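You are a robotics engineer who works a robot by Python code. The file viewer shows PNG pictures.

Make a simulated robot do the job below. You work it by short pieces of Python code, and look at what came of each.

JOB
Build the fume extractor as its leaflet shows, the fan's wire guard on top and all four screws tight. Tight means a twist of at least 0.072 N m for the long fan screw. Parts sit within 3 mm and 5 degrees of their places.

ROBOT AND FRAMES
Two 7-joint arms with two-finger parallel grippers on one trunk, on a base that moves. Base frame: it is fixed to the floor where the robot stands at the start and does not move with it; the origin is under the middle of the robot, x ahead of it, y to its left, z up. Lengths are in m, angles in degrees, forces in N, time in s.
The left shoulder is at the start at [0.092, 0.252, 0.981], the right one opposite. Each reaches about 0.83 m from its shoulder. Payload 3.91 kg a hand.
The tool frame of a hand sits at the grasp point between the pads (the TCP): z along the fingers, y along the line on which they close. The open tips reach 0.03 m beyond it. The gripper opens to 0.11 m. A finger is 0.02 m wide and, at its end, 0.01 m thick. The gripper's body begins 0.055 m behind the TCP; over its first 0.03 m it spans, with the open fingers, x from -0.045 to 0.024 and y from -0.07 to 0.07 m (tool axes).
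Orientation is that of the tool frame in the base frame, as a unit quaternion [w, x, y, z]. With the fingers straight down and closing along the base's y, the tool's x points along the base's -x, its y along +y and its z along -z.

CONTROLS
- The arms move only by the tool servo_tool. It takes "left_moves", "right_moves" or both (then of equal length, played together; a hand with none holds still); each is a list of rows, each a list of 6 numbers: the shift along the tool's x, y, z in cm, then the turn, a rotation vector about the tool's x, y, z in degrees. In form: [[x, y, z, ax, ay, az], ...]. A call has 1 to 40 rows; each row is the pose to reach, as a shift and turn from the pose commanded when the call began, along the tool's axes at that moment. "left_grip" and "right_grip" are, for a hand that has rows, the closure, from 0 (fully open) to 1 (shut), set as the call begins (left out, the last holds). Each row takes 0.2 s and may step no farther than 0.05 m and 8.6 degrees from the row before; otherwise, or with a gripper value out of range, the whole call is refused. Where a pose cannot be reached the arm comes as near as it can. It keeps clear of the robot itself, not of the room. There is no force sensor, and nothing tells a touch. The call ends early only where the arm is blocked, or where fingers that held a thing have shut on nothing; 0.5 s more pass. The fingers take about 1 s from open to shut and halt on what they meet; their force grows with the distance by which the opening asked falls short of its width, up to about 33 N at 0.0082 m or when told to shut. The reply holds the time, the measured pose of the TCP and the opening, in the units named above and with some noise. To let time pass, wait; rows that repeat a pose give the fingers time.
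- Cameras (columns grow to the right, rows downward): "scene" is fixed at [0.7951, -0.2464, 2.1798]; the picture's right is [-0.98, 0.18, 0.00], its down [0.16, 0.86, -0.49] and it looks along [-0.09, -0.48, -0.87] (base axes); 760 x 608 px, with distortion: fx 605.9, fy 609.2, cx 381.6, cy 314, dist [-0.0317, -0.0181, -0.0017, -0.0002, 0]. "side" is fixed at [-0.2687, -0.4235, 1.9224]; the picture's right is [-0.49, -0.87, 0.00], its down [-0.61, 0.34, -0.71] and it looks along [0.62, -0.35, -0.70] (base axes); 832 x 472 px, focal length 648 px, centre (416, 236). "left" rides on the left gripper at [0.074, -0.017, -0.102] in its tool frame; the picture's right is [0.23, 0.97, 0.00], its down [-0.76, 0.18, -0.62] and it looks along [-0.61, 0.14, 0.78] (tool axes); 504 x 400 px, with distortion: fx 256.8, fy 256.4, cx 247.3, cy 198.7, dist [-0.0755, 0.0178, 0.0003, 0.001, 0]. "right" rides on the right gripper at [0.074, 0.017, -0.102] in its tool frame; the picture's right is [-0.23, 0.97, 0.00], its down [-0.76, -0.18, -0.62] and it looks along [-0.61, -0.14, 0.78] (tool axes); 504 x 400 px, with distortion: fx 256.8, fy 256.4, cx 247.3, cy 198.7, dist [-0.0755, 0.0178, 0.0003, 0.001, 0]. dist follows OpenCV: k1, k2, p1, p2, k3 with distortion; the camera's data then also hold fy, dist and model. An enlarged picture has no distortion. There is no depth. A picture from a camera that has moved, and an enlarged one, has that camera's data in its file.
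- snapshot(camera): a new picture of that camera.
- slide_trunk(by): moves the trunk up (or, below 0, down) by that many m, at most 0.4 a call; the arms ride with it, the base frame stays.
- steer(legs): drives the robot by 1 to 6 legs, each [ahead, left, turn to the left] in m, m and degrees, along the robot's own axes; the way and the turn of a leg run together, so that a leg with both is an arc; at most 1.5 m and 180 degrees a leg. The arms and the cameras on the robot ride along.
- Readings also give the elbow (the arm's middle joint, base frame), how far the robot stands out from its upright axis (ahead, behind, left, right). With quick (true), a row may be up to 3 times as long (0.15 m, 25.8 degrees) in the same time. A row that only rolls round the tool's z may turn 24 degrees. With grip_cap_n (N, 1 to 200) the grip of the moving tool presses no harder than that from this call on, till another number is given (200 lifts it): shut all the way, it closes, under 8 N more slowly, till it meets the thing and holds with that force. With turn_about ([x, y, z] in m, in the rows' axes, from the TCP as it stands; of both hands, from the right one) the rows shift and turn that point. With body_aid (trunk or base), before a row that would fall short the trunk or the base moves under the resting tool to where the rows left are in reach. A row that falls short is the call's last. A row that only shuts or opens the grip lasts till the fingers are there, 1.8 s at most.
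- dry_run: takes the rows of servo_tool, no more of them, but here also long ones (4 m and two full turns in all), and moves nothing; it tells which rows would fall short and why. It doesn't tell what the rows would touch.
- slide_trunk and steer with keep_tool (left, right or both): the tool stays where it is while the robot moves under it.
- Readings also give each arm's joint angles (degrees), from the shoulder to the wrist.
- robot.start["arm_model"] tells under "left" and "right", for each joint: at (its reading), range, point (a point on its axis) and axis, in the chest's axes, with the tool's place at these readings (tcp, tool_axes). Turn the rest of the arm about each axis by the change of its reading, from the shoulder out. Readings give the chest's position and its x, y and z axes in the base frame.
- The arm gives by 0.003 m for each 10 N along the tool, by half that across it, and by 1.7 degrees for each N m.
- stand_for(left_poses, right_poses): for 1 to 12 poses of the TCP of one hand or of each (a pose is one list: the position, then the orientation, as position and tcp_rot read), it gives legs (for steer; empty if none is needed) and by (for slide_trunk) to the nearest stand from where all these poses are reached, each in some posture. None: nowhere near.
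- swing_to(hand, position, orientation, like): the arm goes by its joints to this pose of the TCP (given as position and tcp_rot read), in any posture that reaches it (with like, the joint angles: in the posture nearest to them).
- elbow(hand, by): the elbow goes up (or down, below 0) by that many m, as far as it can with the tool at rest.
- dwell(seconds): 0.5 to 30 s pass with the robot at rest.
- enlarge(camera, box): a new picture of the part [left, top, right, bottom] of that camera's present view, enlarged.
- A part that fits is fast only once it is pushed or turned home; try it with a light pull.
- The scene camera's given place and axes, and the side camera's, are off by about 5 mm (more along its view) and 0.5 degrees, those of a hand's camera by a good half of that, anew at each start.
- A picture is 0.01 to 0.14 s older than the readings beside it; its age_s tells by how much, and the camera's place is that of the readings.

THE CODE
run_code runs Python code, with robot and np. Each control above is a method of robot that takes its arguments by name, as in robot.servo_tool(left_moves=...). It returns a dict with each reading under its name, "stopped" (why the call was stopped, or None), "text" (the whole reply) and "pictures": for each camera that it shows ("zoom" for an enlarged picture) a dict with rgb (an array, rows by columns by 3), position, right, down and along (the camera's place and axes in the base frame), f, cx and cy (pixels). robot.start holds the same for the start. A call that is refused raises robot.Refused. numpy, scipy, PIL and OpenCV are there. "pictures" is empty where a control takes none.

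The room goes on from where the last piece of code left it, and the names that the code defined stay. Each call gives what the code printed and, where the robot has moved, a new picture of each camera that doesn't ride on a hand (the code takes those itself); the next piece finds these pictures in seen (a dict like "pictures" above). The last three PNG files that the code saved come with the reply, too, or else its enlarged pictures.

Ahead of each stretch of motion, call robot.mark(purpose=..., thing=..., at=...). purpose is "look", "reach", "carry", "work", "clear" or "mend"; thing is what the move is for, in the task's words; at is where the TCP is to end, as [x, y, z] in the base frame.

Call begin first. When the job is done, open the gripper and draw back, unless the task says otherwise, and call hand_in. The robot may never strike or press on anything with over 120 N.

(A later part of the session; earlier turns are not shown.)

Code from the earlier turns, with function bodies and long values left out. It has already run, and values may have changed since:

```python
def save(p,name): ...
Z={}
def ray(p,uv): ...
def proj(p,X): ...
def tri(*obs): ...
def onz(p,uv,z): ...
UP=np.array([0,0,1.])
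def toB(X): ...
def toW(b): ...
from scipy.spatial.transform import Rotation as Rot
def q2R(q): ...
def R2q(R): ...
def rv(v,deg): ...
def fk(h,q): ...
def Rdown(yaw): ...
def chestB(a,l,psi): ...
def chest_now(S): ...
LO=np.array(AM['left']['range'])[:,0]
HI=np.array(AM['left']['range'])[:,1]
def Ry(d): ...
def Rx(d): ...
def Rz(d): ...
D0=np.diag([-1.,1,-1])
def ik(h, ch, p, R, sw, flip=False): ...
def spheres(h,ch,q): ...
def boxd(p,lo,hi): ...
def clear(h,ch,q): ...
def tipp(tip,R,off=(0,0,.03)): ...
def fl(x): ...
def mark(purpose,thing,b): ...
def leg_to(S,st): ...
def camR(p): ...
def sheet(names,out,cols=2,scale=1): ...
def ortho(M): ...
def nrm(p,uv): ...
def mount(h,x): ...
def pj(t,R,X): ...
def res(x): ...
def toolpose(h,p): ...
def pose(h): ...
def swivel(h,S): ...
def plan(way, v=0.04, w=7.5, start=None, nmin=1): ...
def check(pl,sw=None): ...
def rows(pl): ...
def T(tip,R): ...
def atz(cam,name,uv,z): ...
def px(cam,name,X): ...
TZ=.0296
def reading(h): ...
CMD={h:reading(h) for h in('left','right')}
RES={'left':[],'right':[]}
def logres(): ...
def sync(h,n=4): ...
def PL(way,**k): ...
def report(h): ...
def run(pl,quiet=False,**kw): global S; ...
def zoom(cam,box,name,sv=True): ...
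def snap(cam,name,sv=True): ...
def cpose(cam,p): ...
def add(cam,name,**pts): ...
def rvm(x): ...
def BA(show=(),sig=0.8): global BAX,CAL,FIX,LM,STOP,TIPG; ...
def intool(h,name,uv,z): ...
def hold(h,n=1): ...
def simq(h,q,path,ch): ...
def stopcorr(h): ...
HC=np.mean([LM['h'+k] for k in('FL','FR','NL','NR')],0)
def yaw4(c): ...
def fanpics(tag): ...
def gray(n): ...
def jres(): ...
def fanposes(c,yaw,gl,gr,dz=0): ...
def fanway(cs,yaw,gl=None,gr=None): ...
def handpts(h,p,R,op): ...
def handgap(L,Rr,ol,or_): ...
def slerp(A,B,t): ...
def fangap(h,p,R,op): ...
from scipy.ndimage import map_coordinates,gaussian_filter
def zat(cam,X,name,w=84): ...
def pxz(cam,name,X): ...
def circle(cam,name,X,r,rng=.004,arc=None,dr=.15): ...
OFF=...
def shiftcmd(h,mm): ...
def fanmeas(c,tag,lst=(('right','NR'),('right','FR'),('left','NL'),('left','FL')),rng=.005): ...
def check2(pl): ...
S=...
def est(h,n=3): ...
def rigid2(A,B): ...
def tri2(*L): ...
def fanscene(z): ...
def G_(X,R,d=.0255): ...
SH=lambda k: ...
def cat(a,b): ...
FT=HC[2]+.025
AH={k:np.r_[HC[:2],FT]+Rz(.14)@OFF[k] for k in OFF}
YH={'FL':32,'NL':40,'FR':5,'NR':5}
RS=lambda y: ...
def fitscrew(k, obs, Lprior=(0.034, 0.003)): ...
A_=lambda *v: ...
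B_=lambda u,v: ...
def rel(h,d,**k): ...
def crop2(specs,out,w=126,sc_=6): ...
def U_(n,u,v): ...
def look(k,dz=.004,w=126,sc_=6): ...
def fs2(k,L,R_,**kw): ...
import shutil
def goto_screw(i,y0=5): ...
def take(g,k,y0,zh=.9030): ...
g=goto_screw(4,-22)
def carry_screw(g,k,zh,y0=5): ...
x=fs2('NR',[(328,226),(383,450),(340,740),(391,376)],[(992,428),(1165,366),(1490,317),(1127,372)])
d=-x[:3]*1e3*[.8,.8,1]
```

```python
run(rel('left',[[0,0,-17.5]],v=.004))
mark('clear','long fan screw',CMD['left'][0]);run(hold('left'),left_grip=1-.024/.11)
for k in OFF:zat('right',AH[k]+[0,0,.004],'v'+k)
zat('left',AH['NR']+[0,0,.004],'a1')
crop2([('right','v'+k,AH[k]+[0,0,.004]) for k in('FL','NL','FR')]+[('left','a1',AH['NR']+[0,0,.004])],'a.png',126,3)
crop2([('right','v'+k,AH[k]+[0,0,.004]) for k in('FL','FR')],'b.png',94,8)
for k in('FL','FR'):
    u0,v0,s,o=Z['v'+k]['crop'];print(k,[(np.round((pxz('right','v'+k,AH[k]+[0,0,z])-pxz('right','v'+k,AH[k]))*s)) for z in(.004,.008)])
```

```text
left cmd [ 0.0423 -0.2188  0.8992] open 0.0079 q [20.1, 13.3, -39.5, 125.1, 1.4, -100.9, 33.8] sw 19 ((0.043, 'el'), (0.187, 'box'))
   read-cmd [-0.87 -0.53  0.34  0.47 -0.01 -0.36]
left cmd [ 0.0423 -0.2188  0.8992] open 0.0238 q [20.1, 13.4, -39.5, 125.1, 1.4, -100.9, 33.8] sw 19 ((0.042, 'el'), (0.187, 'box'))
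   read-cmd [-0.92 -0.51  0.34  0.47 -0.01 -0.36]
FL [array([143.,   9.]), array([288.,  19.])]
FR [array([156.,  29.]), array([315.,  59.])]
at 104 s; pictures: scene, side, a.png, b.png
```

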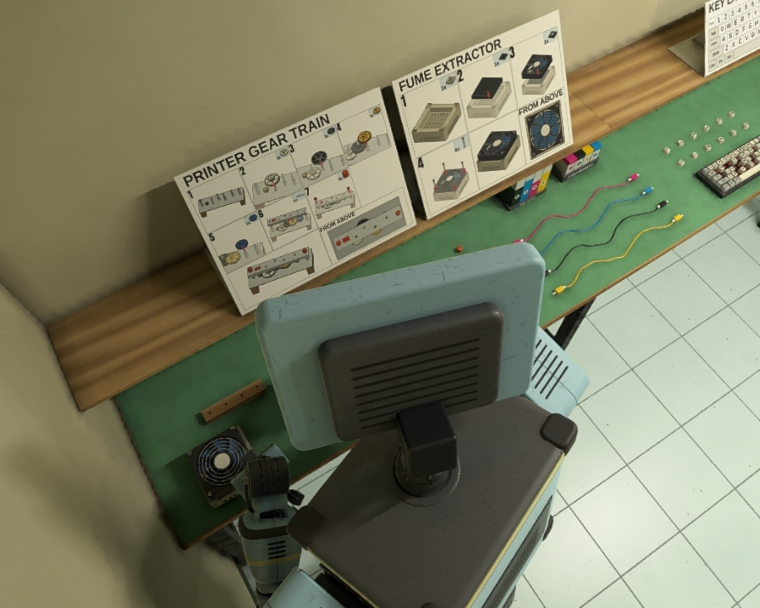

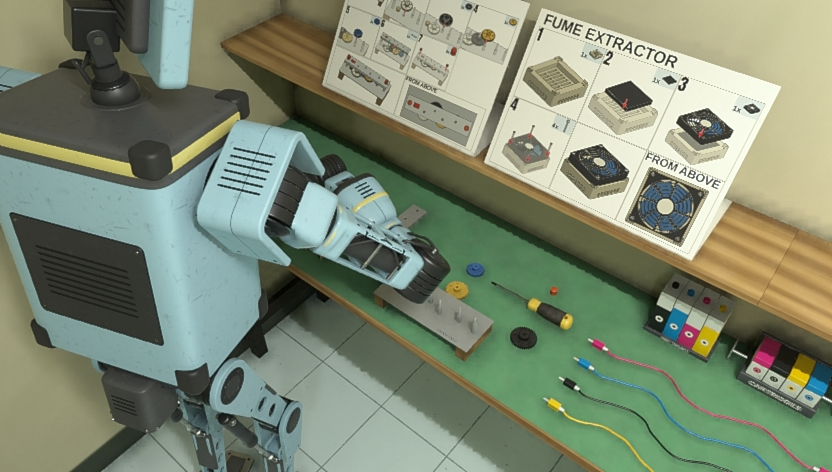

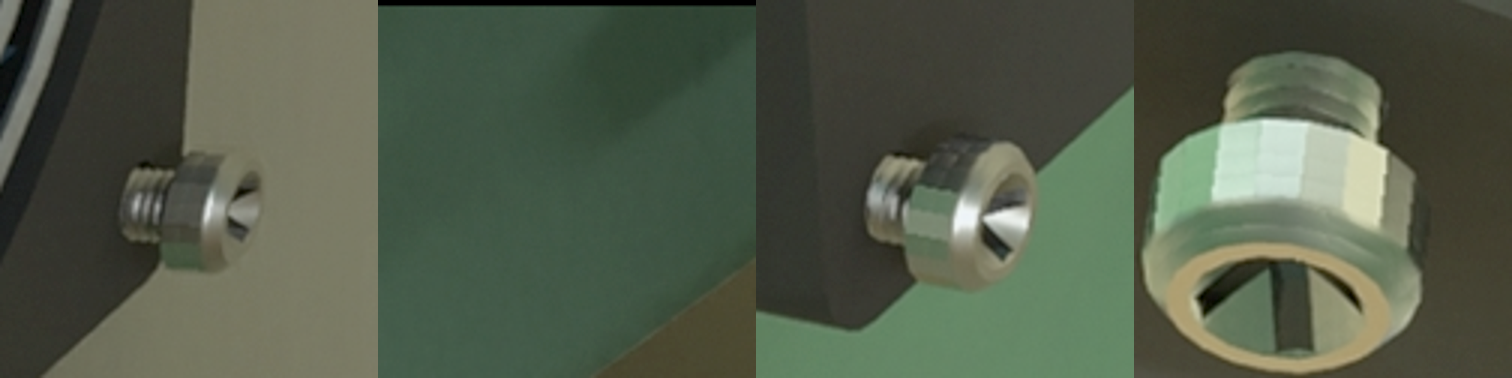

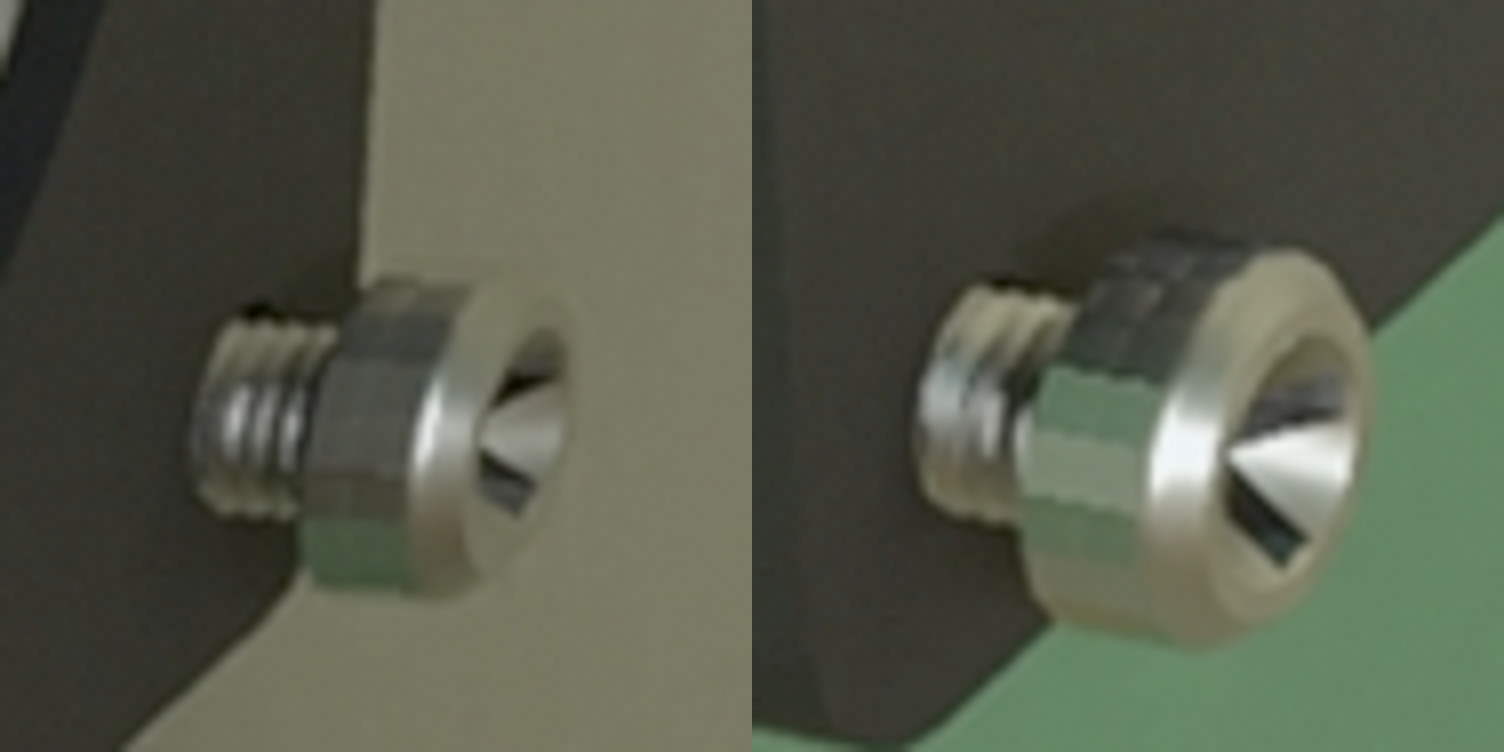

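```python
zoom('scene',[50,380,130,444],'shA');zoom('side',[205,25,285,75],'shB')
R_st=Ry(-80)@D0
def steady(l,dz):return (np.array([HC[0]-.0555,l,FT+dz])-R_st@[.0098,0,.0294],R_st)
best=[]
for a in(-.34,-.32,-.30,-.28,-.26):
  for l in(-.44,-.42,-.40,-.38):
    for psi in(24,30,36,42):
        ch_=chestB(a,l,psi);sc_=[];ok=True
        for k in OFF:
            q=ik('right',ch_,*T(AH[k]+[0,0,.002],Rz(70)@D0),30 if k[0]=='F' else 42)
            if q is None:ok=False;break
            sp=spheres('right',ch_,q);m=np.minimum(q-LO,HI-q)
            sc_.append([min(m[1],m[5],q[3]-28),.237-sp['f1'][0][0]-.078])
        if not ok:continue
        ql=ik('left',ch_,*steady(-.14,0),5)
        sc_=np.min(sc_,0);best.append((round(sc_[0],1),round(sc_[1],3),a,l,psi,clear('left',ch_,ql)[0],np.round(ql)))
for b in sorted(best,key=lambda b:-b[0])[:14]:print(b)
```

```text
(np.float64(7.1), np.float64(0.039), -0.34, -0.42, 36, (0.06, 'b1'), array([  9.,   5., -28.,  99.,  30., -18., -27.]))
(np.float64(6.9), np.float64(0.039), -0.32, -0.4, 30, (0.06, 'b1'), array([  2.,   8., -26., 107.,  13., -15., -10.]))
(np.float64(6.9), np.float64(0.029), -0.3, -0.44, 36, (0.06, 'b1'), array([  3.,   7., -22., 105.,  44., -20., -41.]))
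(np.float64(6.6), np.float64(0.034), -0.34, -0.44, 42, (0.06, 'b1'), array([ 14.,   3., -29.,  94.,  44., -20., -41.]))
(np.float64(6.6), np.float64(0.029), -0.28, -0.42, 30, (0.06, 'b1'), array([ -5.,   9., -19., 112.,  35., -17., -32.]))
(np.float64(6.5), np.float64(0.044), -0.34, -0.38, 30, (0.059, 'f1'), array([  5.,   7., -31., 104.,  -3., -16.,   6.]))
(np.float64(6.5), np.float64(0.034), -0.32, -0.42, 36, (0.06, 'b1'), array([  6.,   6., -27., 103.,  32., -18., -29.]))
(np.float64(6.3), np.float64(0.04), -0.3, -0.38, 24, (0.051, 'el'), array([ -6.,  12., -25., 114., -13., -14.,  16.]))
(np.float64(6.2), np.float64(0.034), -0.3, -0.42, 30, (0.06, 'b1'), array([ -2.,   8., -21., 110.,  31., -17., -28.]))
(np.float64(6.2), np.float64(0.034), -0.3, -0.4, 30, (0.06, 'b1'), array([ -2.,   9., -25., 110.,  16., -15., -13.]))
(np.float64(6.0), np.float64(0.039), -0.34, -0.4, 36, (0.06, 'b1'), array([  9.,   5., -31., 100.,  19., -16., -16.]))
(np.float64(5.8), np.float64(0.039), -0.32, -0.38, 30, (0.059, 'f1'), array([  2.,   9., -30., 108.,  -2., -15.,   6.]))
(np.float64(5.8), np.float64(0.034), -0.28, -0.38, 24, (0.051, 'el'), array([ -9.,  13., -25., 116., -14., -13.,  17.]))
(np.float64(5.7), np.float64(0.024), -0.28, -0.44, 36, (0.06, 'b1'), array([  0.,   7., -20., 108.,  47., -21., -45.]))
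at 104 s; pictures: shA.png, shB.png
```

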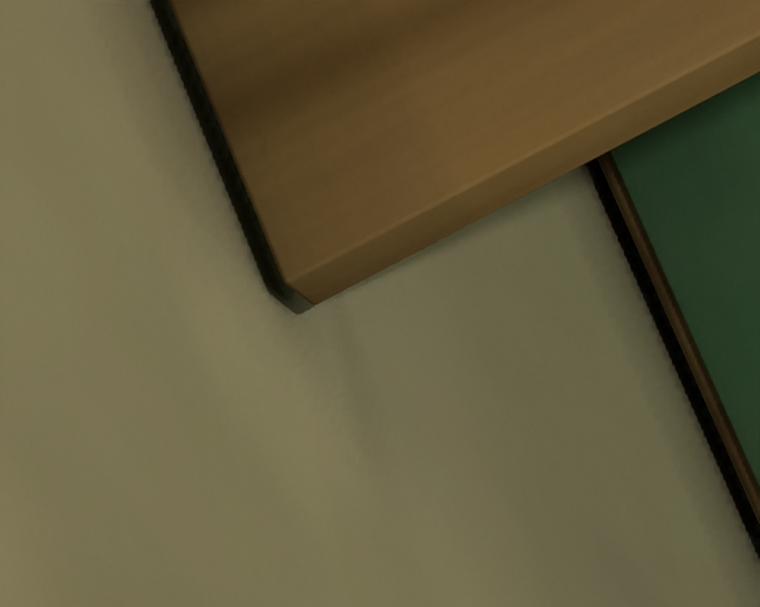

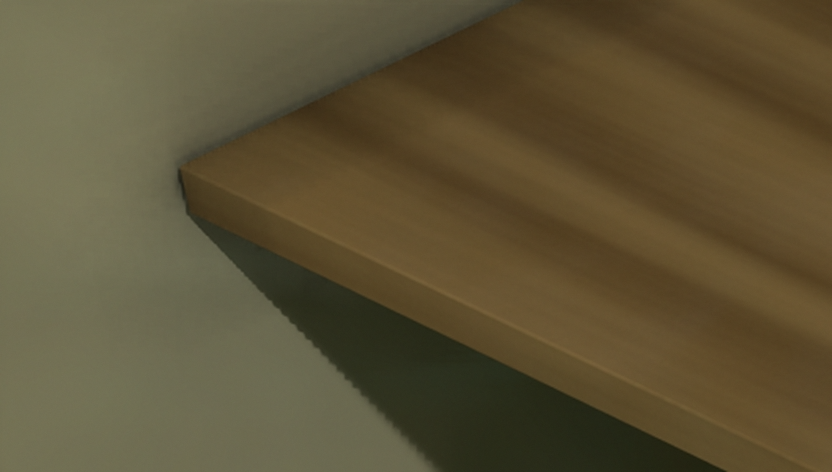

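```python
def tri3(*obs):
    L=[]
    for cam,n,uv in obs:
        t,R=cpose(cam,Z[n]);L.append((t,t+R@np.r_[nrm(Z[n],uv),1]))
    return tri2(*L)
print('shelf top',tri3(('scene','shA',(286,283)),('side','shB',(183,169))),'bottom',tri3(('scene','shA',(315,305)),('side','shB',(192,212))))
snap('scene','SC',0);snap('side','SI',0)
b0=np.array([-.2666,-.4387,0])
for cam,n in(('scene','SC'),('side','SI')):
    im=np.asarray(Z[n]['rgb']).astype(np.uint8).copy()
    for z in(0,.2):
        c=[b0+Rz(20.2)@[x*.28,y*.28,z] for x,y in((1,1),(1,-1),(-1,-1),(-1,1))];print(cam,z,np.round(px(cam,n,np.array(c))).tolist())
for st in[(-.28,-.44,31),(-.285,-.43,30),(-.29,-.44,34)]:
    ch_=chestB(*st);print(st)
    for k in OFF:
        for sw in(35,50):
            q=ik('right',ch_,*T(AH[k]+[0,0,.002],Rz(80)@D0),sw);sp=spheres('right',ch_,q);print(' ',k,sw,np.round(q),clear('right',ch_,q)[1],round(.237-sp['f1'][0][0]-.078,3))
zoom('scene',[215,490,345,608],'a')
```

```text
shelf top [0.2382 0.0039 1.1182] bottom [0.2377 0.0036 1.1061]
scene 0 [[287.0, 598.0], [390.0, 465.0], [522.0, 565.0], [425.0, 719.0]]
scene 0.2 [[278.0, 593.0], [391.0, 449.0], [535.0, 557.0], [430.0, 726.0]]
side 0 [[226.0, 394.0], [381.0, 444.0], [304.0, 635.0], [122.0, 561.0]]
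side 0.2 [[213.0, 360.0], [379.0, 411.0], [294.0, 611.0], [97.0, 533.0]]
(-0.28, -0.44, 31)
  FL 35 [ 73. -18. -48.  31.  34. -89.  -9.] (0.013, 'w1') 0.038
  FL 50 [ 76. -16. -62.  31.  48. -86.  -6.] (0.012, 'w1') 0.032
  FR 35 [  57.    2.  -48.   74.   35. -105.   -2.] (0.012, 'w1') 0.024
  FR 50 [ 64.   7. -60.  74.  48. -99.   5.] (0.011, 'w1') 0.011
  NL 35 [ 62. -16. -56.  57.  34. -99.   7.] (0.11, 'f1') 0.111
  NL 50 [ 69. -13. -68.  57.  48. -94.  13.] (0.098, 'f1') 0.1
  NR 35 [  51.    1.  -56.   89.   35. -110.   13.] (0.105, 'f1') 0.101
  NR 50 [  60.    6.  -67.   89.   48. -103.   21.] (0.086, 'f1') 0.085
(-0.285, -0.43, 30)
  FL 35 [ 72. -18. -48.  34.  34. -90. -10.] (0.013, 'w1') 0.039
  FL 50 [ 76. -15. -62.  34.  48. -87.  -6.] (0.012, 'w1') 0.032
  FR 35 [  57.    2.  -47.   75.   35. -105.   -3.] (0.012, 'w1') 0.026
  FR 50 [ 64.   8. -60.  75.  48. -99.   4.] (0.011, 'w1') 0.013
  NL 35 [  62.  -15.  -56.   59.   34. -100.    7.] (0.111, 'f1') 0.112
  NL 50 [ 68. -12. -68.  59.  48. -95.  13.] (0.099, 'f1') 0.101
  NR 35 [  51.    2.  -56.   90.   35. -111.   12.] (0.107, 'f1') 0.103
  NR 50 [  60.    6.  -67.   90.   48. -103.   20.] (0.088, 'f1') 0.087
(-0.29, -0.44, 34)
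  FL 35 [ 71. -13. -47.  37.  34. -91.  -8.] (0.012, 'w1') 0.035
  FL 50 [ 75. -11. -60.  37.  48. -88.  -4.] (0.012, 'w1') 0.028
  FR 35 [  56.    5.  -45.   77.   35. -106.   -2.] (0.012, 'w1') 0.023
  FR 50 [  63.   11.  -58.   77.   48. -100.    5.] (0.011, 'w1') 0.01
  NL 35 [  62.  -12.  -55.   60.   34. -100.    8.] (0.109, 'f1') 0.11
  NL 50 [ 68.  -9. -67.  60.  48. -95.  14.] (0.096, 'f1') 0.098
  NR 35 [  51.    4.  -53.   91.   35. -111.   13.] (0.105, 'f1') 0.1
  NR 50 [  60.    9.  -65.   91.   48. -103.   22.] (0.086, 'f2') 0.084
at 104 s; pictures: a.png
```

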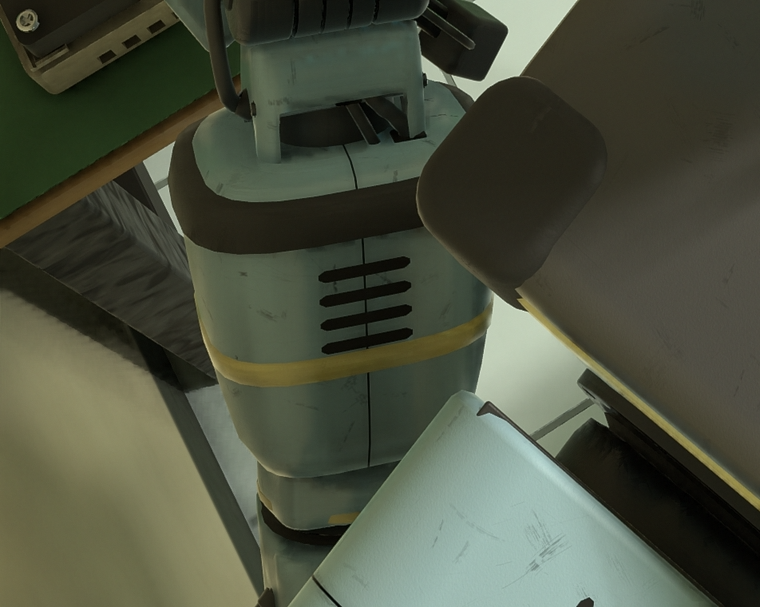

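```python
def clear(h,ch,q):
    sp=spheres(h,ch,q)
    w=min((.005-p[1]-r,k) for k,(p,r) in sp.items())
    s=min((min(boxd(p,[.237,-3,1.103],[.5,.1,1.121]),boxd(p,[.247,-1.3,1.12],[.5,-.33,1.4]))-r,k) for k,(p,r) in sp.items())
    return (round(float(w[0]),3),w[1]),(round(float(s[0]),3),s[1])
ST=(-.295,-.432,34);b1=np.array([ST[0],ST[1],0]);dR=Rz(20.2-ST[2])
def pre(P):return b0+dR@(P[0]-b1),dR@P[1]
Lq=pre((steady(-.14,0)[0]+[-.055,0,.03],R_st));Rq=pre(T([.06,-.235,.905],Rz(110)@D0))
cl=CMD['left'];cr=CMD['right']
pl=PL({'left':[(cl[0]+[0,0,.018],cl[1]),((cl[0]+Lq[0])/2+[0,0,.018],slerp(cl[1],Lq[1],.5)),Lq],
       'right':[(cr[0]+[.002,0,.003],slerp(cr[1],Rq[1],.08)),((cr[0]+Rq[0])/2+[0,-.005,.005],slerp(cr[1],Rq[1],.55)),Rq]},v=.012,w=7.5)
print(min(handgap(a,b,.024,.028) for a,b in zip(pl[1]['left'],pl[1]['right'])))
def envgap(h,P,op):
    X=np.vstack(list(handpts(h,*P,op).values()))
    f=lambda lo,hi:np.linalg.norm(np.maximum(0,np.maximum(np.array(lo)-X,X-np.array(hi))),axis=1).min()
    return min(f(np.r_[HC[:2]-.067,.8],np.r_[HC[:2]+.067,FT+.008]),f([0,-3,.7],[.5,.01,.803]))
print([round(min(envgap(h,P,.028) for P in pl[1][h][3:]),3) for h in('left','right')])
if check2(pl)>.012:
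    mark('reach','long fan screw',AH['NR']+[0,0,.031]);run(pl)
    chn=chestB(*ST);print([clear(h,chn,S[h+'_joint angles']) for h in CMD],leg_to(S,ST))
```

```text
(np.float64(0.069), 'body', 'f+')
[np.float64(0.016), np.float64(0.084)]
left 16 rows wall (-0.012, 'el') shelf (0.181, 'box') end q [  2.  30. -36. 120. -15. -17.  34.] margin [ 68.  35. 107.  12. 149.  10. 138.]
right 16 rows wall (0.26, 'box') shelf (0.014, 'f1') end q [ 76.  19. -81. 100.  67. -94.   2.] margin [94. 42. 66. 22. 94. 21. 94.]
every row is in reach
at 104 s; pictures: scene, side
```

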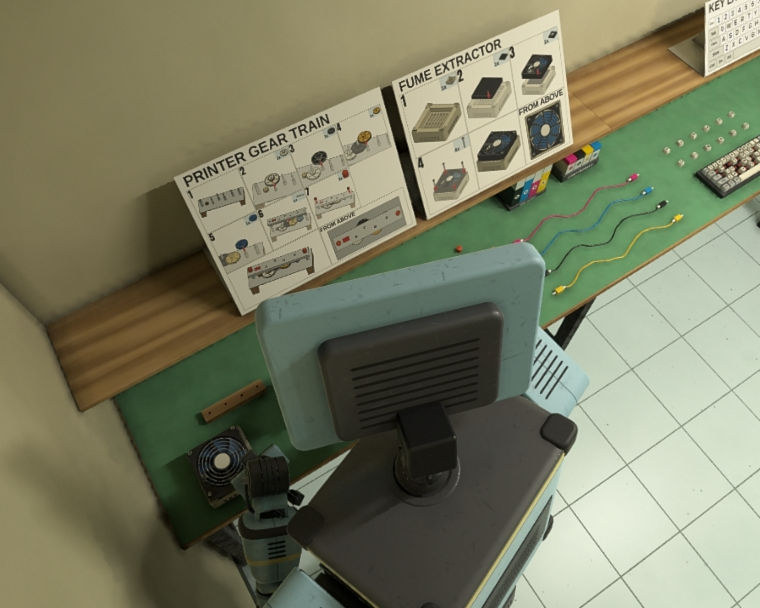

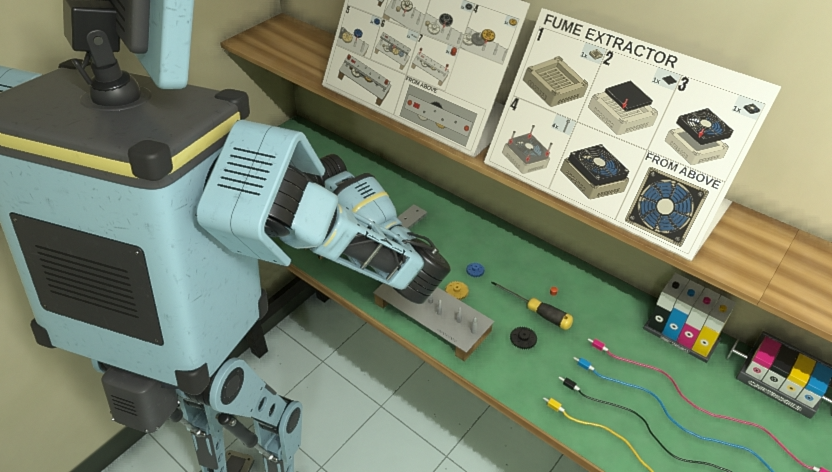

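```python
chn=chestB(*ST);ch=chest_now(S)
def post(P):return b1+dR.T@(P[0]-b0),dR.T@P[1]
def swq(h,ch,q):
    sp=spheres(h,ch,q);sh=sp['sh'][0];w=(sp['w1'][0]+sp['w2'][0])/2
    n=(w-sh)/np.linalg.norm(w-sh);m=-UP+n*n[2];m/=np.linalg.norm(m);e=sp['el'][0]-sh
    return round((1 if h=='left' else -1)*np.degrees(np.arctan2(e@np.cross(n,m),e@m)))
l0=post((cl[0]+[0,0,.025],cl[1]));print(l0[0],clear('left',chn,S['left_joint angles']),post(cr)[0],envgap('right',post(cr),.028))
for sw0 in(19,12):
  for yaw in(0,10,20,30):
    for l in(-.14,-.165):
        R_st=Rz(yaw)@Ry(-82)@D0;tg=steady(l,.003)
        p_=plan({'left':[tg]},start={'left':l0});q0=ik('left',chn,*l0,sw0);qs=simq('left',q0,p_[1]['left'],chn)
        g_=min(handgap(tg,T(AH['NR']+[0,0,.001],Rz(y)@D0),0,.02) for y in range(-60,240,20))
        print(sw0,yaw,l,np.round(qs[-1]),swq('left',chn,qs[-1]),min(clear('left',chn,q)[0] for q in qs),g_)
```

```text
[-0.0475 -0.1447  0.9242] ((0.058, 'el'), (0.273, 'box')) [ 0.0339 -0.2777  0.9204] 0.03803218983310944
19 0 -0.14 [  9.  22. -37. 107. -17. -11.  34.] 27 (0.033, 'el') (np.float64(0.031), 'box', 'body')
19 0 -0.165 [  8.  20. -39. 108. -23. -13.  37.] 22 (0.04, 'el') (np.float64(0.012), 'f-', 'f+')
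19 10 -0.14 [  5.  15. -35. 108. -41. -18.  50.] 14 (0.045, 'el') (np.float64(0.021), 'box', 'body')
19 10 -0.165 [  4.  14. -38. 108. -47. -20.  54.] 10 (0.05, 'el') (np.float64(0.009), 'f-', 'f+')
19 20 -0.14 [  6.  13. -42. 106. -61. -32.  69.] 11 (0.052, 'el') (np.float64(0.012), 'box', 'body')
19 20 -0.165 [  7.  13. -46. 106. -64. -36.  72.] 10 (0.054, 'el') (np.float64(0.005), 'f-', 'f+')
19 30 -0.14 [ 12.  13. -51. 104. -67. -49.  78.] 13 (0.054, 'el') (np.float64(0.002), 'box', 'body')
19 30 -0.165 [ 12.  12. -55. 103. -69. -53.  79.] 12 (0.055, 'el') (np.float64(0.002), 'f-', 'f+')
12 0 -0.14 [  8.  21. -35. 107.  -9. -11.  24.] 25 (0.058, 'el') (np.float64(0.031), 'box', 'body')
12 0 -0.165 [  6.  18. -37. 108. -15. -12.  27.] 19 (0.068, 'el') (np.float64(0.012), 'f-', 'f+')
12 10 -0.14 [  3.  12. -32. 108. -33. -15.  39.] 9 (0.076, 'el') (np.float64(0.021), 'box', 'body')
12 10 -0.165 [  1.  10. -34. 108. -40. -17.  43.] 4 (0.081, 'el') (np.float64(0.009), 'f-', 'f+')
12 20 -0.14 [  2.   7. -34. 106. -59. -24.  60.] 1 (0.084, 'el') (np.float64(0.012), 'box', 'body')
12 20 -0.165 [  2.   7. -39. 106. -64. -28.  64.] 0 (0.087, 'el') (np.float64(0.005), 'f-', 'f+')
12 30 -0.14 [  7.   8. -44. 104. -70. -42.  74.] 4 (0.087, 'el') (np.float64(0.002), 'box', 'body')
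12 30 -0.165 [  7.   8. -48. 103. -72. -46.  75.] 4 (0.087, 'el') (np.float64(0.002), 'f-', 'f+')
at 104 s; pictures: none, as the robot has not moved
```

```python
mark('clear','long fan screw',CMD['left'][0]+[0,0,.025]);run(rel('left',[0,0,25],v=.012))
sync('left',4);sync('right',8)
mark('reach','long fan screw',AH['NR']+[0,0,.031])
c_old=chest_now(S);lg=leg_to(S,ST);print(lg)
S=robot.steer(legs=[fl(lg)]);print(S['stopped'],toB(S['robot x, y, heading'][:2]+[0]),S['robot x, y, heading'][2]+68.4)
c_new=chest_now(S);dRc=c_new[1]@c_old[1].T
for h in CMD:CMD[h]=(c_new[0]+dRc@(CMD[h][0]-c_old[0]),ortho(dRc@CMD[h][1]));RES[h]=[]
logres();report('left');report('right');snap('right','R');snap('left','L')
```

```text
left cmd [ 0.0423 -0.2188  0.9242] open 0.0238 q [22.3, 12.0, -38.7, 127.5, 2.3, -105.9, 33.2] sw 19 ((0.05, 'el'), (0.178, 'box'))
   read-cmd [-0.24  0.7   0.8   0.47 -0.01 -0.36]
[-0.0225  0.019  13.8   ]
None [-0.2953 -0.4289  0.    ] 34.2
left cmd [-0.0488 -0.1428  0.9246] open 0.0238 q [22.3, 12.1, -38.7, 127.6, 2.3, -105.8, 33.2] sw 19 ((0.053, 'el'), (0.264, 'box'))
   read-cmd [ 0.3   0.32  1.31  0.   -0.07 -0.05]
right cmd [ 0.034  -0.2751  0.9205] open 0.0287 q [36.2, 39.6, -53.1, 122.8, 51.6, -56.4, 80.7] sw 55 ((0.271, 'b1'), (0.097, 'f1'))
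   read-cmd [-0.72 -0.7  -0.11  0.11 -0.07 -0.05]
at 106 s; pictures: scene, side, R.png, L.png
```

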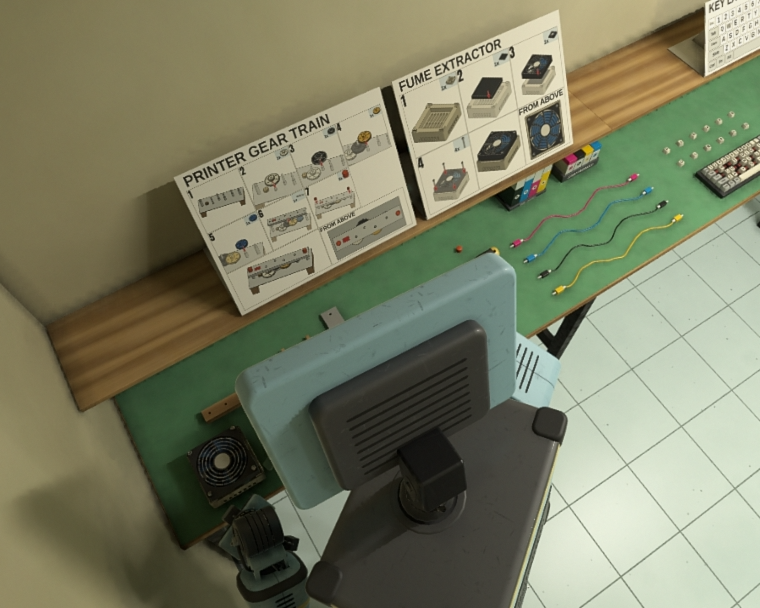

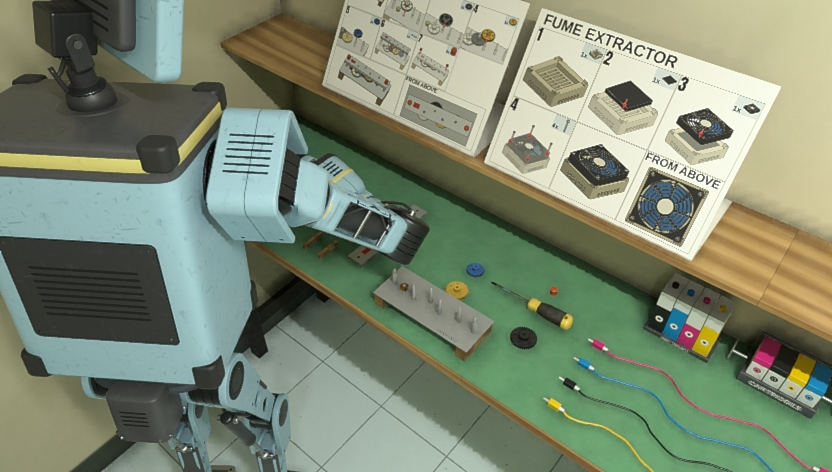

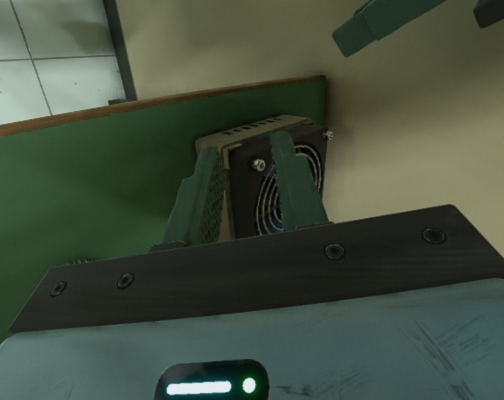

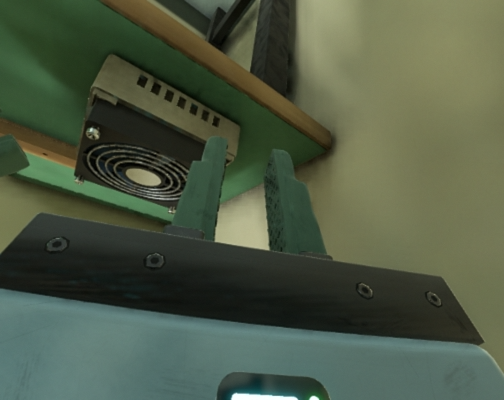

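```python
zoom('scene',[175,415,285,503],'ref')
def rows(pl):
    st,out=pl;o={}
    for h in out:
        L=[];prev=np.zeros(3)
        for p,R in out[h]:
            v=Rot.from_matrix(st[h][1].T@R).as_rotvec();n=np.linalg.norm(v)
            if n>1e-6:v=min((v,v*(1-2*np.pi/n),v*(1+2*np.pi/n)),key=lambda w:np.linalg.norm(w-prev))
            prev=v;L.append(fl(np.round(np.r_[st[h][1].T@(p-st[h][0])*100,np.degrees(v)],5)))
        o[h+'_moves']=L
    return o
R_st=Rz(3)@Ry(-81)@D0
cl=CMD['left'];cr=CMD['right'];tg=steady(-.139,.004);n=30
ss=lambda t:(lambda u:u*u*(3-2*u))(np.clip(t,0,1))
wt=np.minimum(1,np.minimum(np.arange(1,n+1)/2,np.arange(n,0,-1)/2.6));s_=np.cumsum(wt)/wt.sum()
Y0=228;hov=AH['NR']+[0,0,.014+TZ];E=cr[1]@(Rz(14)@Rx(46)@D0).T
Rr_=[(cr[0]+(hov-cr[0])*ss(s/.9)+[0,0,.008*np.sin(np.pi*s)],slerp(E,np.eye(3),s)@Rz(14)@Rx(46*(1-ss(s/.8)))@Rz((Y0-14)*s)@D0) for s in s_]
Ll_=[(cl[0]+(tg[0]-cl[0])*np.array([ss(s/.6),ss(s/.6),ss(s/.75)]),slerp(cl[1],tg[1],ss(s/.6))) for s in s_]
pl=(dict(CMD),{'left':Ll_,'right':Rr_})
print(min(handgap(a,b,.01,.02) for a,b in zip(Ll_,Rr_)),[round(envgap('right',P,.028),3) for P in Rr_[::3]],[round(envgap('left',P,.01),3) for P in Ll_[::3]],[np.round(P[0]+P[1]@[.01,0,.03],3) for P in Ll_[10:24:3]])
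if check2(pl)>.012:
    mark('reach','long fan screw',hov);run(pl,left_grip=1,right_grip=1-.020/.11,grip_cap_n=200);print(S['text']);snap('right','R');zoom('scene',[160,400,310,530],'b')
```

```text
(np.float64(0.028), 'box', 'body') [np.float64(0.035), np.float64(0.033), np.float64(0.029), np.float64(0.025), np.float64(0.02), np.float64(0.018), np.float64(0.015), np.float64(0.012), np.float64(0.009), np.float64(0.007)] [np.float64(0.067), np.float64(0.058), np.float64(0.043), np.float64(0.025), np.float64(0.007), np.float64(0.003), np.float64(0.0), np.float64(0.0), np.float64(0.0), np.float64(0.0)] [array([ 0.02 , -0.138,  0.882]), array([ 0.04 , -0.138,  0.879]), array([ 0.05 , -0.139,  0.875]), array([ 0.051, -0.139,  0.87 ]), array([ 0.051, -0.139,  0.869])]
left 30 rows wall (0.035, 'el') shelf (0.264, 'box') end q [  8.  20. -37. 108. -23. -15.  37.] margin [ 74.  35. 105.  15. 141.   9. 135.]
right 30 rows wall (0.142, 'b2') shelf (0.009, 'el') end q [  85.   16.  -96.   94.   74.  -81. -113.] margin [85. 39. 51. 21. 90. 30. 59.]
every row is in reach
at 106 s; pictures: scene, side, ref.png
```

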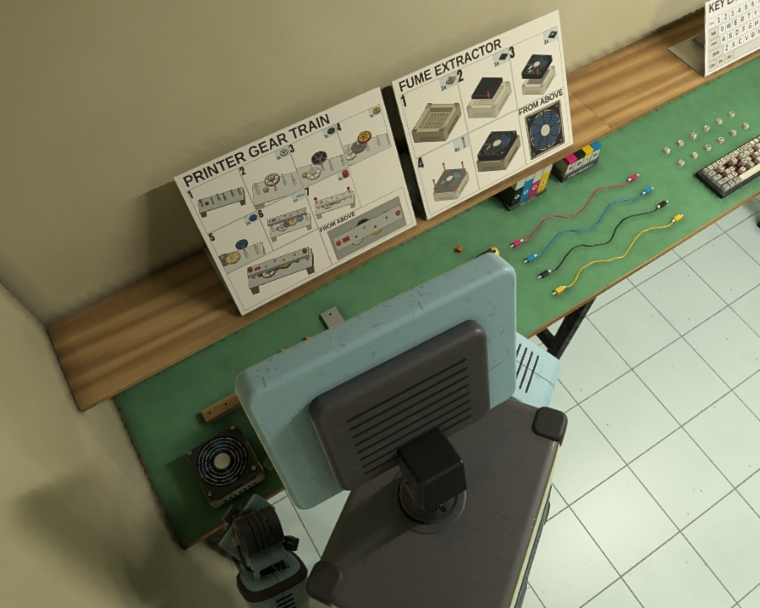

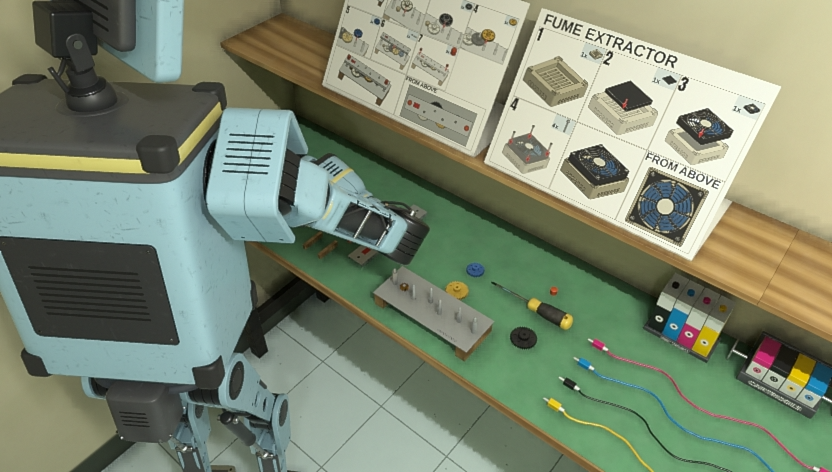

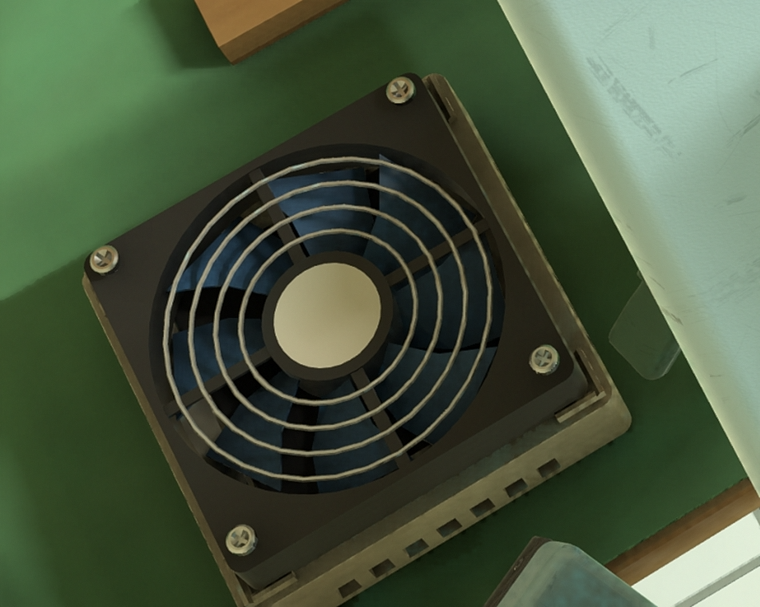

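```python
ch=chest_now(S)
for sw in(15,22,30):
    q0=ik('right',ch,*CMD['right'],sw);qs=simq('right',q0,Rr_,ch);print(sw,np.round(q0),round(spheres('right',ch,q0)['el'][0][2]-S['right_elbow'][2],3),np.round(qs[-1]),swq('right',ch,qs[-1]),np.round(np.minimum(qs-LO,HI-qs).min(0)))
def elbow_to(h,sw):
    global S
    ch=chest_now(S);by=spheres(h,ch,ik(h,ch,*CMD[h],sw))['el'][0][2]-spheres(h,ch,S[h+'_joint angles'])['el'][0][2]
    S=robot.elbow(hand=h,by=float(by));logres();report(h)
mark('reach','long fan screw',hov);elbow_to('right',24)
if check2(pl)>.012:
    run(pl,left_grip=1,right_grip=1-.020/.11,grip_cap_n=200);print(S['text']);snap('right','R');zoom('scene',[160,400,310,530],'b')
```

```text
15 [ 14.  12. -21. 123.  43. -84.  55.] -0.092 [  71.   15.  -79.   94.   62.  -94. -118.] 68 [ 80.  36.  68.  21. 102.  14.  54.]
22 [ 16.  18. -25. 123.  46. -79.  60.] -0.083 [  73.   15.  -82.   94.   64.  -92. -117.] 71 [ 83.  38.  65.  21. 100.  16.  55.]
30 [ 20.  24. -31. 123.  48. -74.  65.] -0.07 [  76.   16.  -85.   94.   66.  -90. -116.] 74 [86. 38. 62. 21. 98. 19. 56.]
right cmd [ 0.034  -0.2751  0.9205] open 0.0287 q [17.8, 21.0, -28.1, 122.7, 46.8, -76.3, 62.1] sw 26 ((0.271, 'b1'), (0.117, 'w1'))
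   read-cmd [-0.98 -0.57 -0.41 -0.11 -0.05  0.15]
left 30 rows wall (0.035, 'el') shelf (0.264, 'box') end q [  8.  20. -37. 108. -22. -15.  37.] margin [ 74.  35. 105.  16. 142.   9. 135.]
right 30 rows wall (0.142, 'b2') shelf (0.028, 'el') end q [  75.   16.  -83.   94.   65.  -91. -117.] margin [85. 38. 64. 21. 99. 18. 55.]
every row is in reach
left cmd [ 0.0225 -0.1404  0.8836] open 0.0 q [7.6, 19.4, -36.4, 107.1, -21.4, -14.0, 35.5] sw 22 ((0.064, 'el'), (0.302, 'box'))
   read-cmd [ 1.02  1.1  -0.11 -0.   -0.24  0.14]
right cmd [ 0.0531 -0.2151  0.9089] open 0.0204 q [74.5, 15.5, -83.4, 94.3, 64.7, -91.2, -116.7] sw 72 ((0.143, 'cam'), (0.029, 'el'))
   read-cmd [-1.39  0.67 -1.11 -0.12 -0.19  0.01]
clock: 114.1
left_position: [1.0636, -0.5856, 0.8828]
left_tcp_rot: [0.548, 0.409, 0.639, -0.351]
left_opening: 0.0
left_joint angles: [7.6, 19.4, -36.4, 107.1, -21.4, -14.0, 35.5]
left_elbow: [0.8893, -0.1183, 0.9294]
right_position: [1.0046, -0.6388, 0.9078]
right_tcp_rot: [0.002, 0.984, -0.177, 0.0]
right_opening: 0.0204
right_joint angles: [74.5, 15.5, -83.4, 94.3, 64.7, -91.2, -116.7]
right_elbow: [0.7608, -0.8284, 1.1054]
left joints allow a turn about the tool's z of: [310.0, -150.0]
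right joints allow a turn about the tool's z of: [310.0, -60.0]
trunk travel left (down, up): [-0.5, 0.015]
robot x, y, heading: [0.6772, -0.395, -34.2]
stands out: [0.509, 0.28, 0.418, 0.373]
chest position: [0.6746, -0.3924, 1.2514]
chest axes: [[0.8128, -0.5521, -0.1857], [0.5619, 0.8272, 0.0], [0.1536, -0.1043, 0.9826]]
at 114 s; pictures: scene, side, R.png, b.png
```

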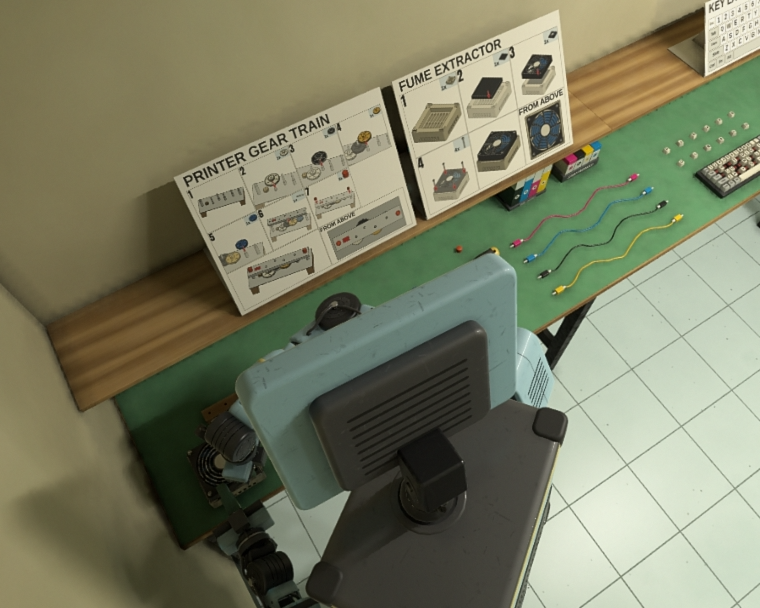

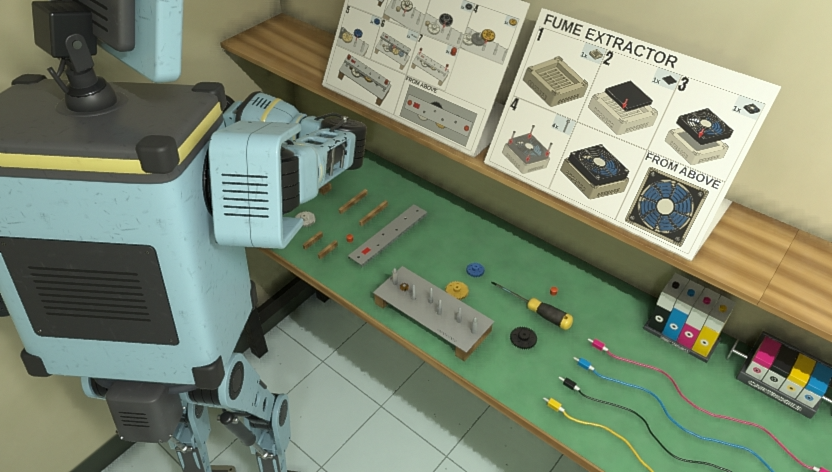

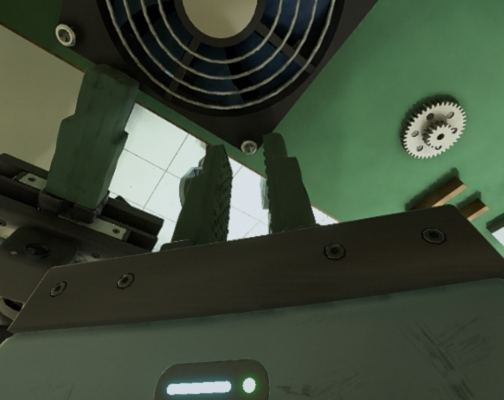

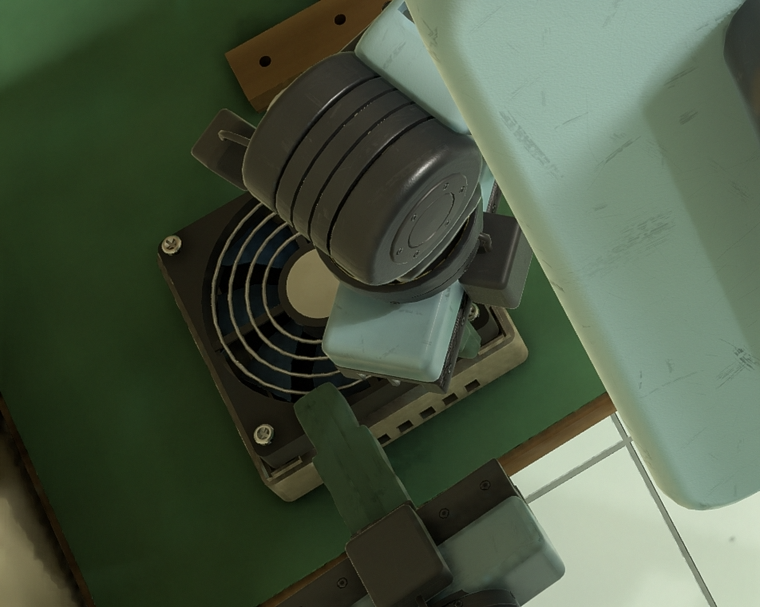

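```python
HT={k:.008 for k in OFF}
ns=[];HM={}
for k in('NR','NL'):
    X=AH[k]+[0,0,HT[k]];zat('right',X,'v'+k);c,rr,uv,s_=circle('right','v'+k,X,.0027,.003);print(k,(c-X)*1000,rr,s_);ns.append('v'+k+'_o');HM[k]=c
    Z['v'+k+'_o'].update({q:Z['v'+k][q] for q in('f','cx','cy','tool')})
print(np.linalg.norm(HM['NR']-HM['NL']))
crop2([('right','v'+k+'_o',AH[k]+[0,0,HT[k]]) for k in('NR','NL')],'a.png',189,4)
ch=chest_now(S);path=[(CMD['right'][0],Rz(y)@D0) for y in np.arange(228,-70,-12)];qs=simq('right',S['right_joint angles'],path,ch)
for y,q in list(zip(np.arange(228,-70,-12),qs))[::4]:print(y,np.round(q),swq('right',ch,q),clear('right',ch,q))
```

```text
NR [ 2.2406 -1.825   0.    ] 0.0026427973961778177 0.358878624092083
NL [1.5546 0.3992 0.    ] 0.0028761370020315216 0.7233797677548162
0.1072279755276774
228 [  75.   16.  -83.   94.   65.  -91. -117.] 72 ((0.143, 'cam'), (0.029, 'el'))
180 [ 69.  15. -77.  94.  60. -96. -71.] 65 ((0.14, 'b2'), (0.042, 'el'))
132 [  64.   13.  -70.   94.   54. -101.  -27.] 57 ((0.155, 'b2'), (0.066, 'el'))
84 [  57.   10.  -61.   94.   47. -107.   16.] 47 ((0.143, 'box'), (0.091, 'f1'))
36 [  50.    6.  -52.   94.   37. -113.   57.] 36 ((0.149, 'b1'), (0.106, 'f1'))
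-12 [  44.   -0.  -43.   94.   24. -118.   96.] 22 ((0.141, 'b1'), (0.118, 'w1'))
-60 [  37.   -8.  -33.   94.    9. -121.  132.] 8 ((0.111, 'cam'), (0.119, 'w1'))
at 114 s; pictures: a.png
```

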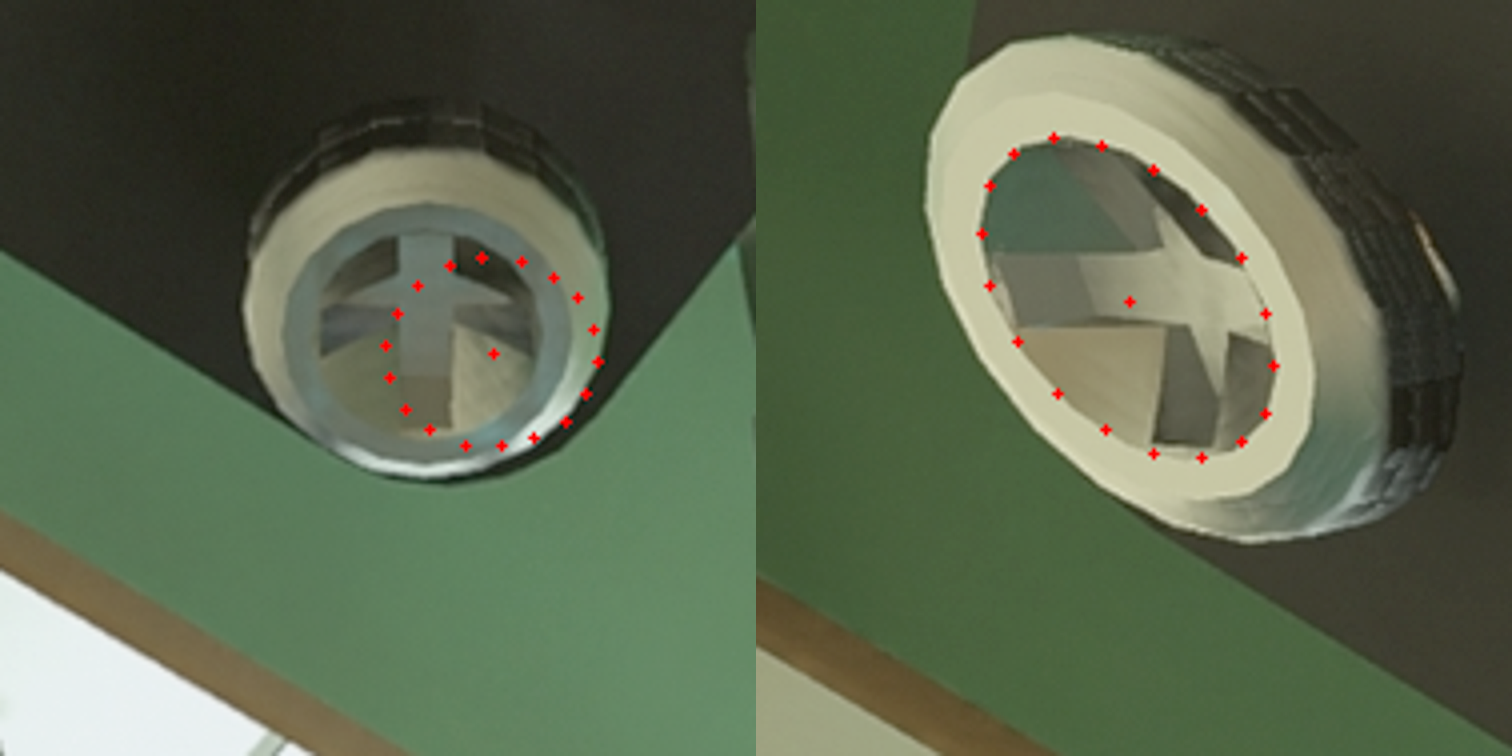

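```python
def head(cam,name,X,rng=.003):
    p=Z[name];im=np.log(np.asarray(p['rgb']).astype(float)+15);t,R=cpose(cam,p);f=lambda Y:pj(t,R,Y)*p['f']+[p['cx'],p['cy']]
    th=np.linspace(0,2*np.pi,48,endpoint=False);e=np.stack([np.cos(th),np.sin(th),0*th],1);g=[gaussian_filter(im[...,i],.8) for i in range(3)]
    C3=((.00283,0),(.00365,0),(.00458,-.0011))
    def score(c,d):
        o=0
        for r,dz in C3:
            a=f(c[...,None,:]+e*(r-d)+[0,0,dz]);b=f(c[...,None,:]+e*(r+d)+[0,0,dz])
            o=o+np.sqrt(np.sqrt(sum((map_coordinates(q,[b[...,1],b[...,0]],order=1,mode='nearest')-map_coordinates(q,[a[...,1],a[...,0]],order=1,mode='nearest'))**2 for q in g))).mean(-1)
        return o
    gg=np.arange(-rng,rng+1e-9,.00015);G=np.stack(np.meshgrid(gg,gg,[0.]),-1).reshape(-1,3)+X;c=G[np.argmax(score(G,.00016))]
    gg=np.arange(-.0002,.00021,.00003);G=np.stack(np.meshgrid(gg,gg,[0.]),-1).reshape(-1,3)+c;s=score(G,.00012);c=G[np.argmax(s)]
    v=np.asarray(p['rgb']).astype(np.uint8).copy()
    for u in f(c+e[::6]*.00365):
        if 0<=u[0]<v.shape[1]-1 and 0<=u[1]<v.shape[0]-1:v[int(round(u[1])),int(round(u[0]))]=(255,0,0)
    Z[name+'_o']=dict(p,rgb=v);return c,s.max()
for k in('NR','NL'):
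    X=AH[k]+[0,0,HT[k]];HM[k],s=head('right','v'+k,X);print(k,(HM[k]-X)*1000,s)
cpos=cpose('right',Z['vNR'])[0];sc_=.105/np.linalg.norm(HM['NR']-HM['NL']);Xh=cpos+(HM['NR']-cpos)*sc_;off=(Xh-AH['NR']-[0,0,.008])*1000;print('offset',off)
shiftcmd('right',-off*[1,1,1]);sync('left',2)
pl=PL({'left':[steady(-.139,-.0035)],'right':[(AH['NR']+[0,0,.0022+TZ],Rz(Y0)@D0)]},v=.004)
mark('reach','long fan screw',pl[1]['right'][-1][0]);run(pl)
def seehead(k,w=252,s=3,out='a.png',name='vh'):
    X=AH[k]+[0,0,HT[k]];zat('right',X,name);c,sc=head('right',name,X);d=(c-X)*1000;print(k,'head off (bench)',np.round(d,2),'tool',np.round(CMD['right'][1].T@((c-CMD['right'][0])*1000),2),round(sc,2))
    if out:crop2([('right',name+'_o',X)],out,w,s)
    return d
seehead('NR');zoom('scene',[175,425,285,513],'b')
```

```text
NR [ 1.75 -0.17  0.  ] 2.49332710804846
NL [1.54 0.4  0.  ] 2.7632699165228907
offset [2.0615 0.0518 0.7343]
left cmd [ 0.0225 -0.1404  0.8761] open 0.0 q [7.1, 18.8, -35.9, 106.2, -21.9, -12.6, 35.3] sw 21 ((0.069, 'el'), (0.305, 'box'))
   read-cmd [-0.61 -0.19  3.58  0.1  -0.56 -0.07]
right cmd [ 0.0531 -0.2151  0.8971] open 0.0204 q [73.8, 15.5, -83.9, 93.0, 64.0, -90.1, -117.6] sw 72 ((0.143, 'cam'), (0.031, 'el'))
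   read-cmd [ 2.26 -0.08  0.95 -0.12 -0.19  0.01]
NR head off (bench) [-0.44  0.49  0.  ] tool [ 0.07 -0.65 23.8 ] 2.29
at 116 s; pictures: scene, side, a.png, b.png
```

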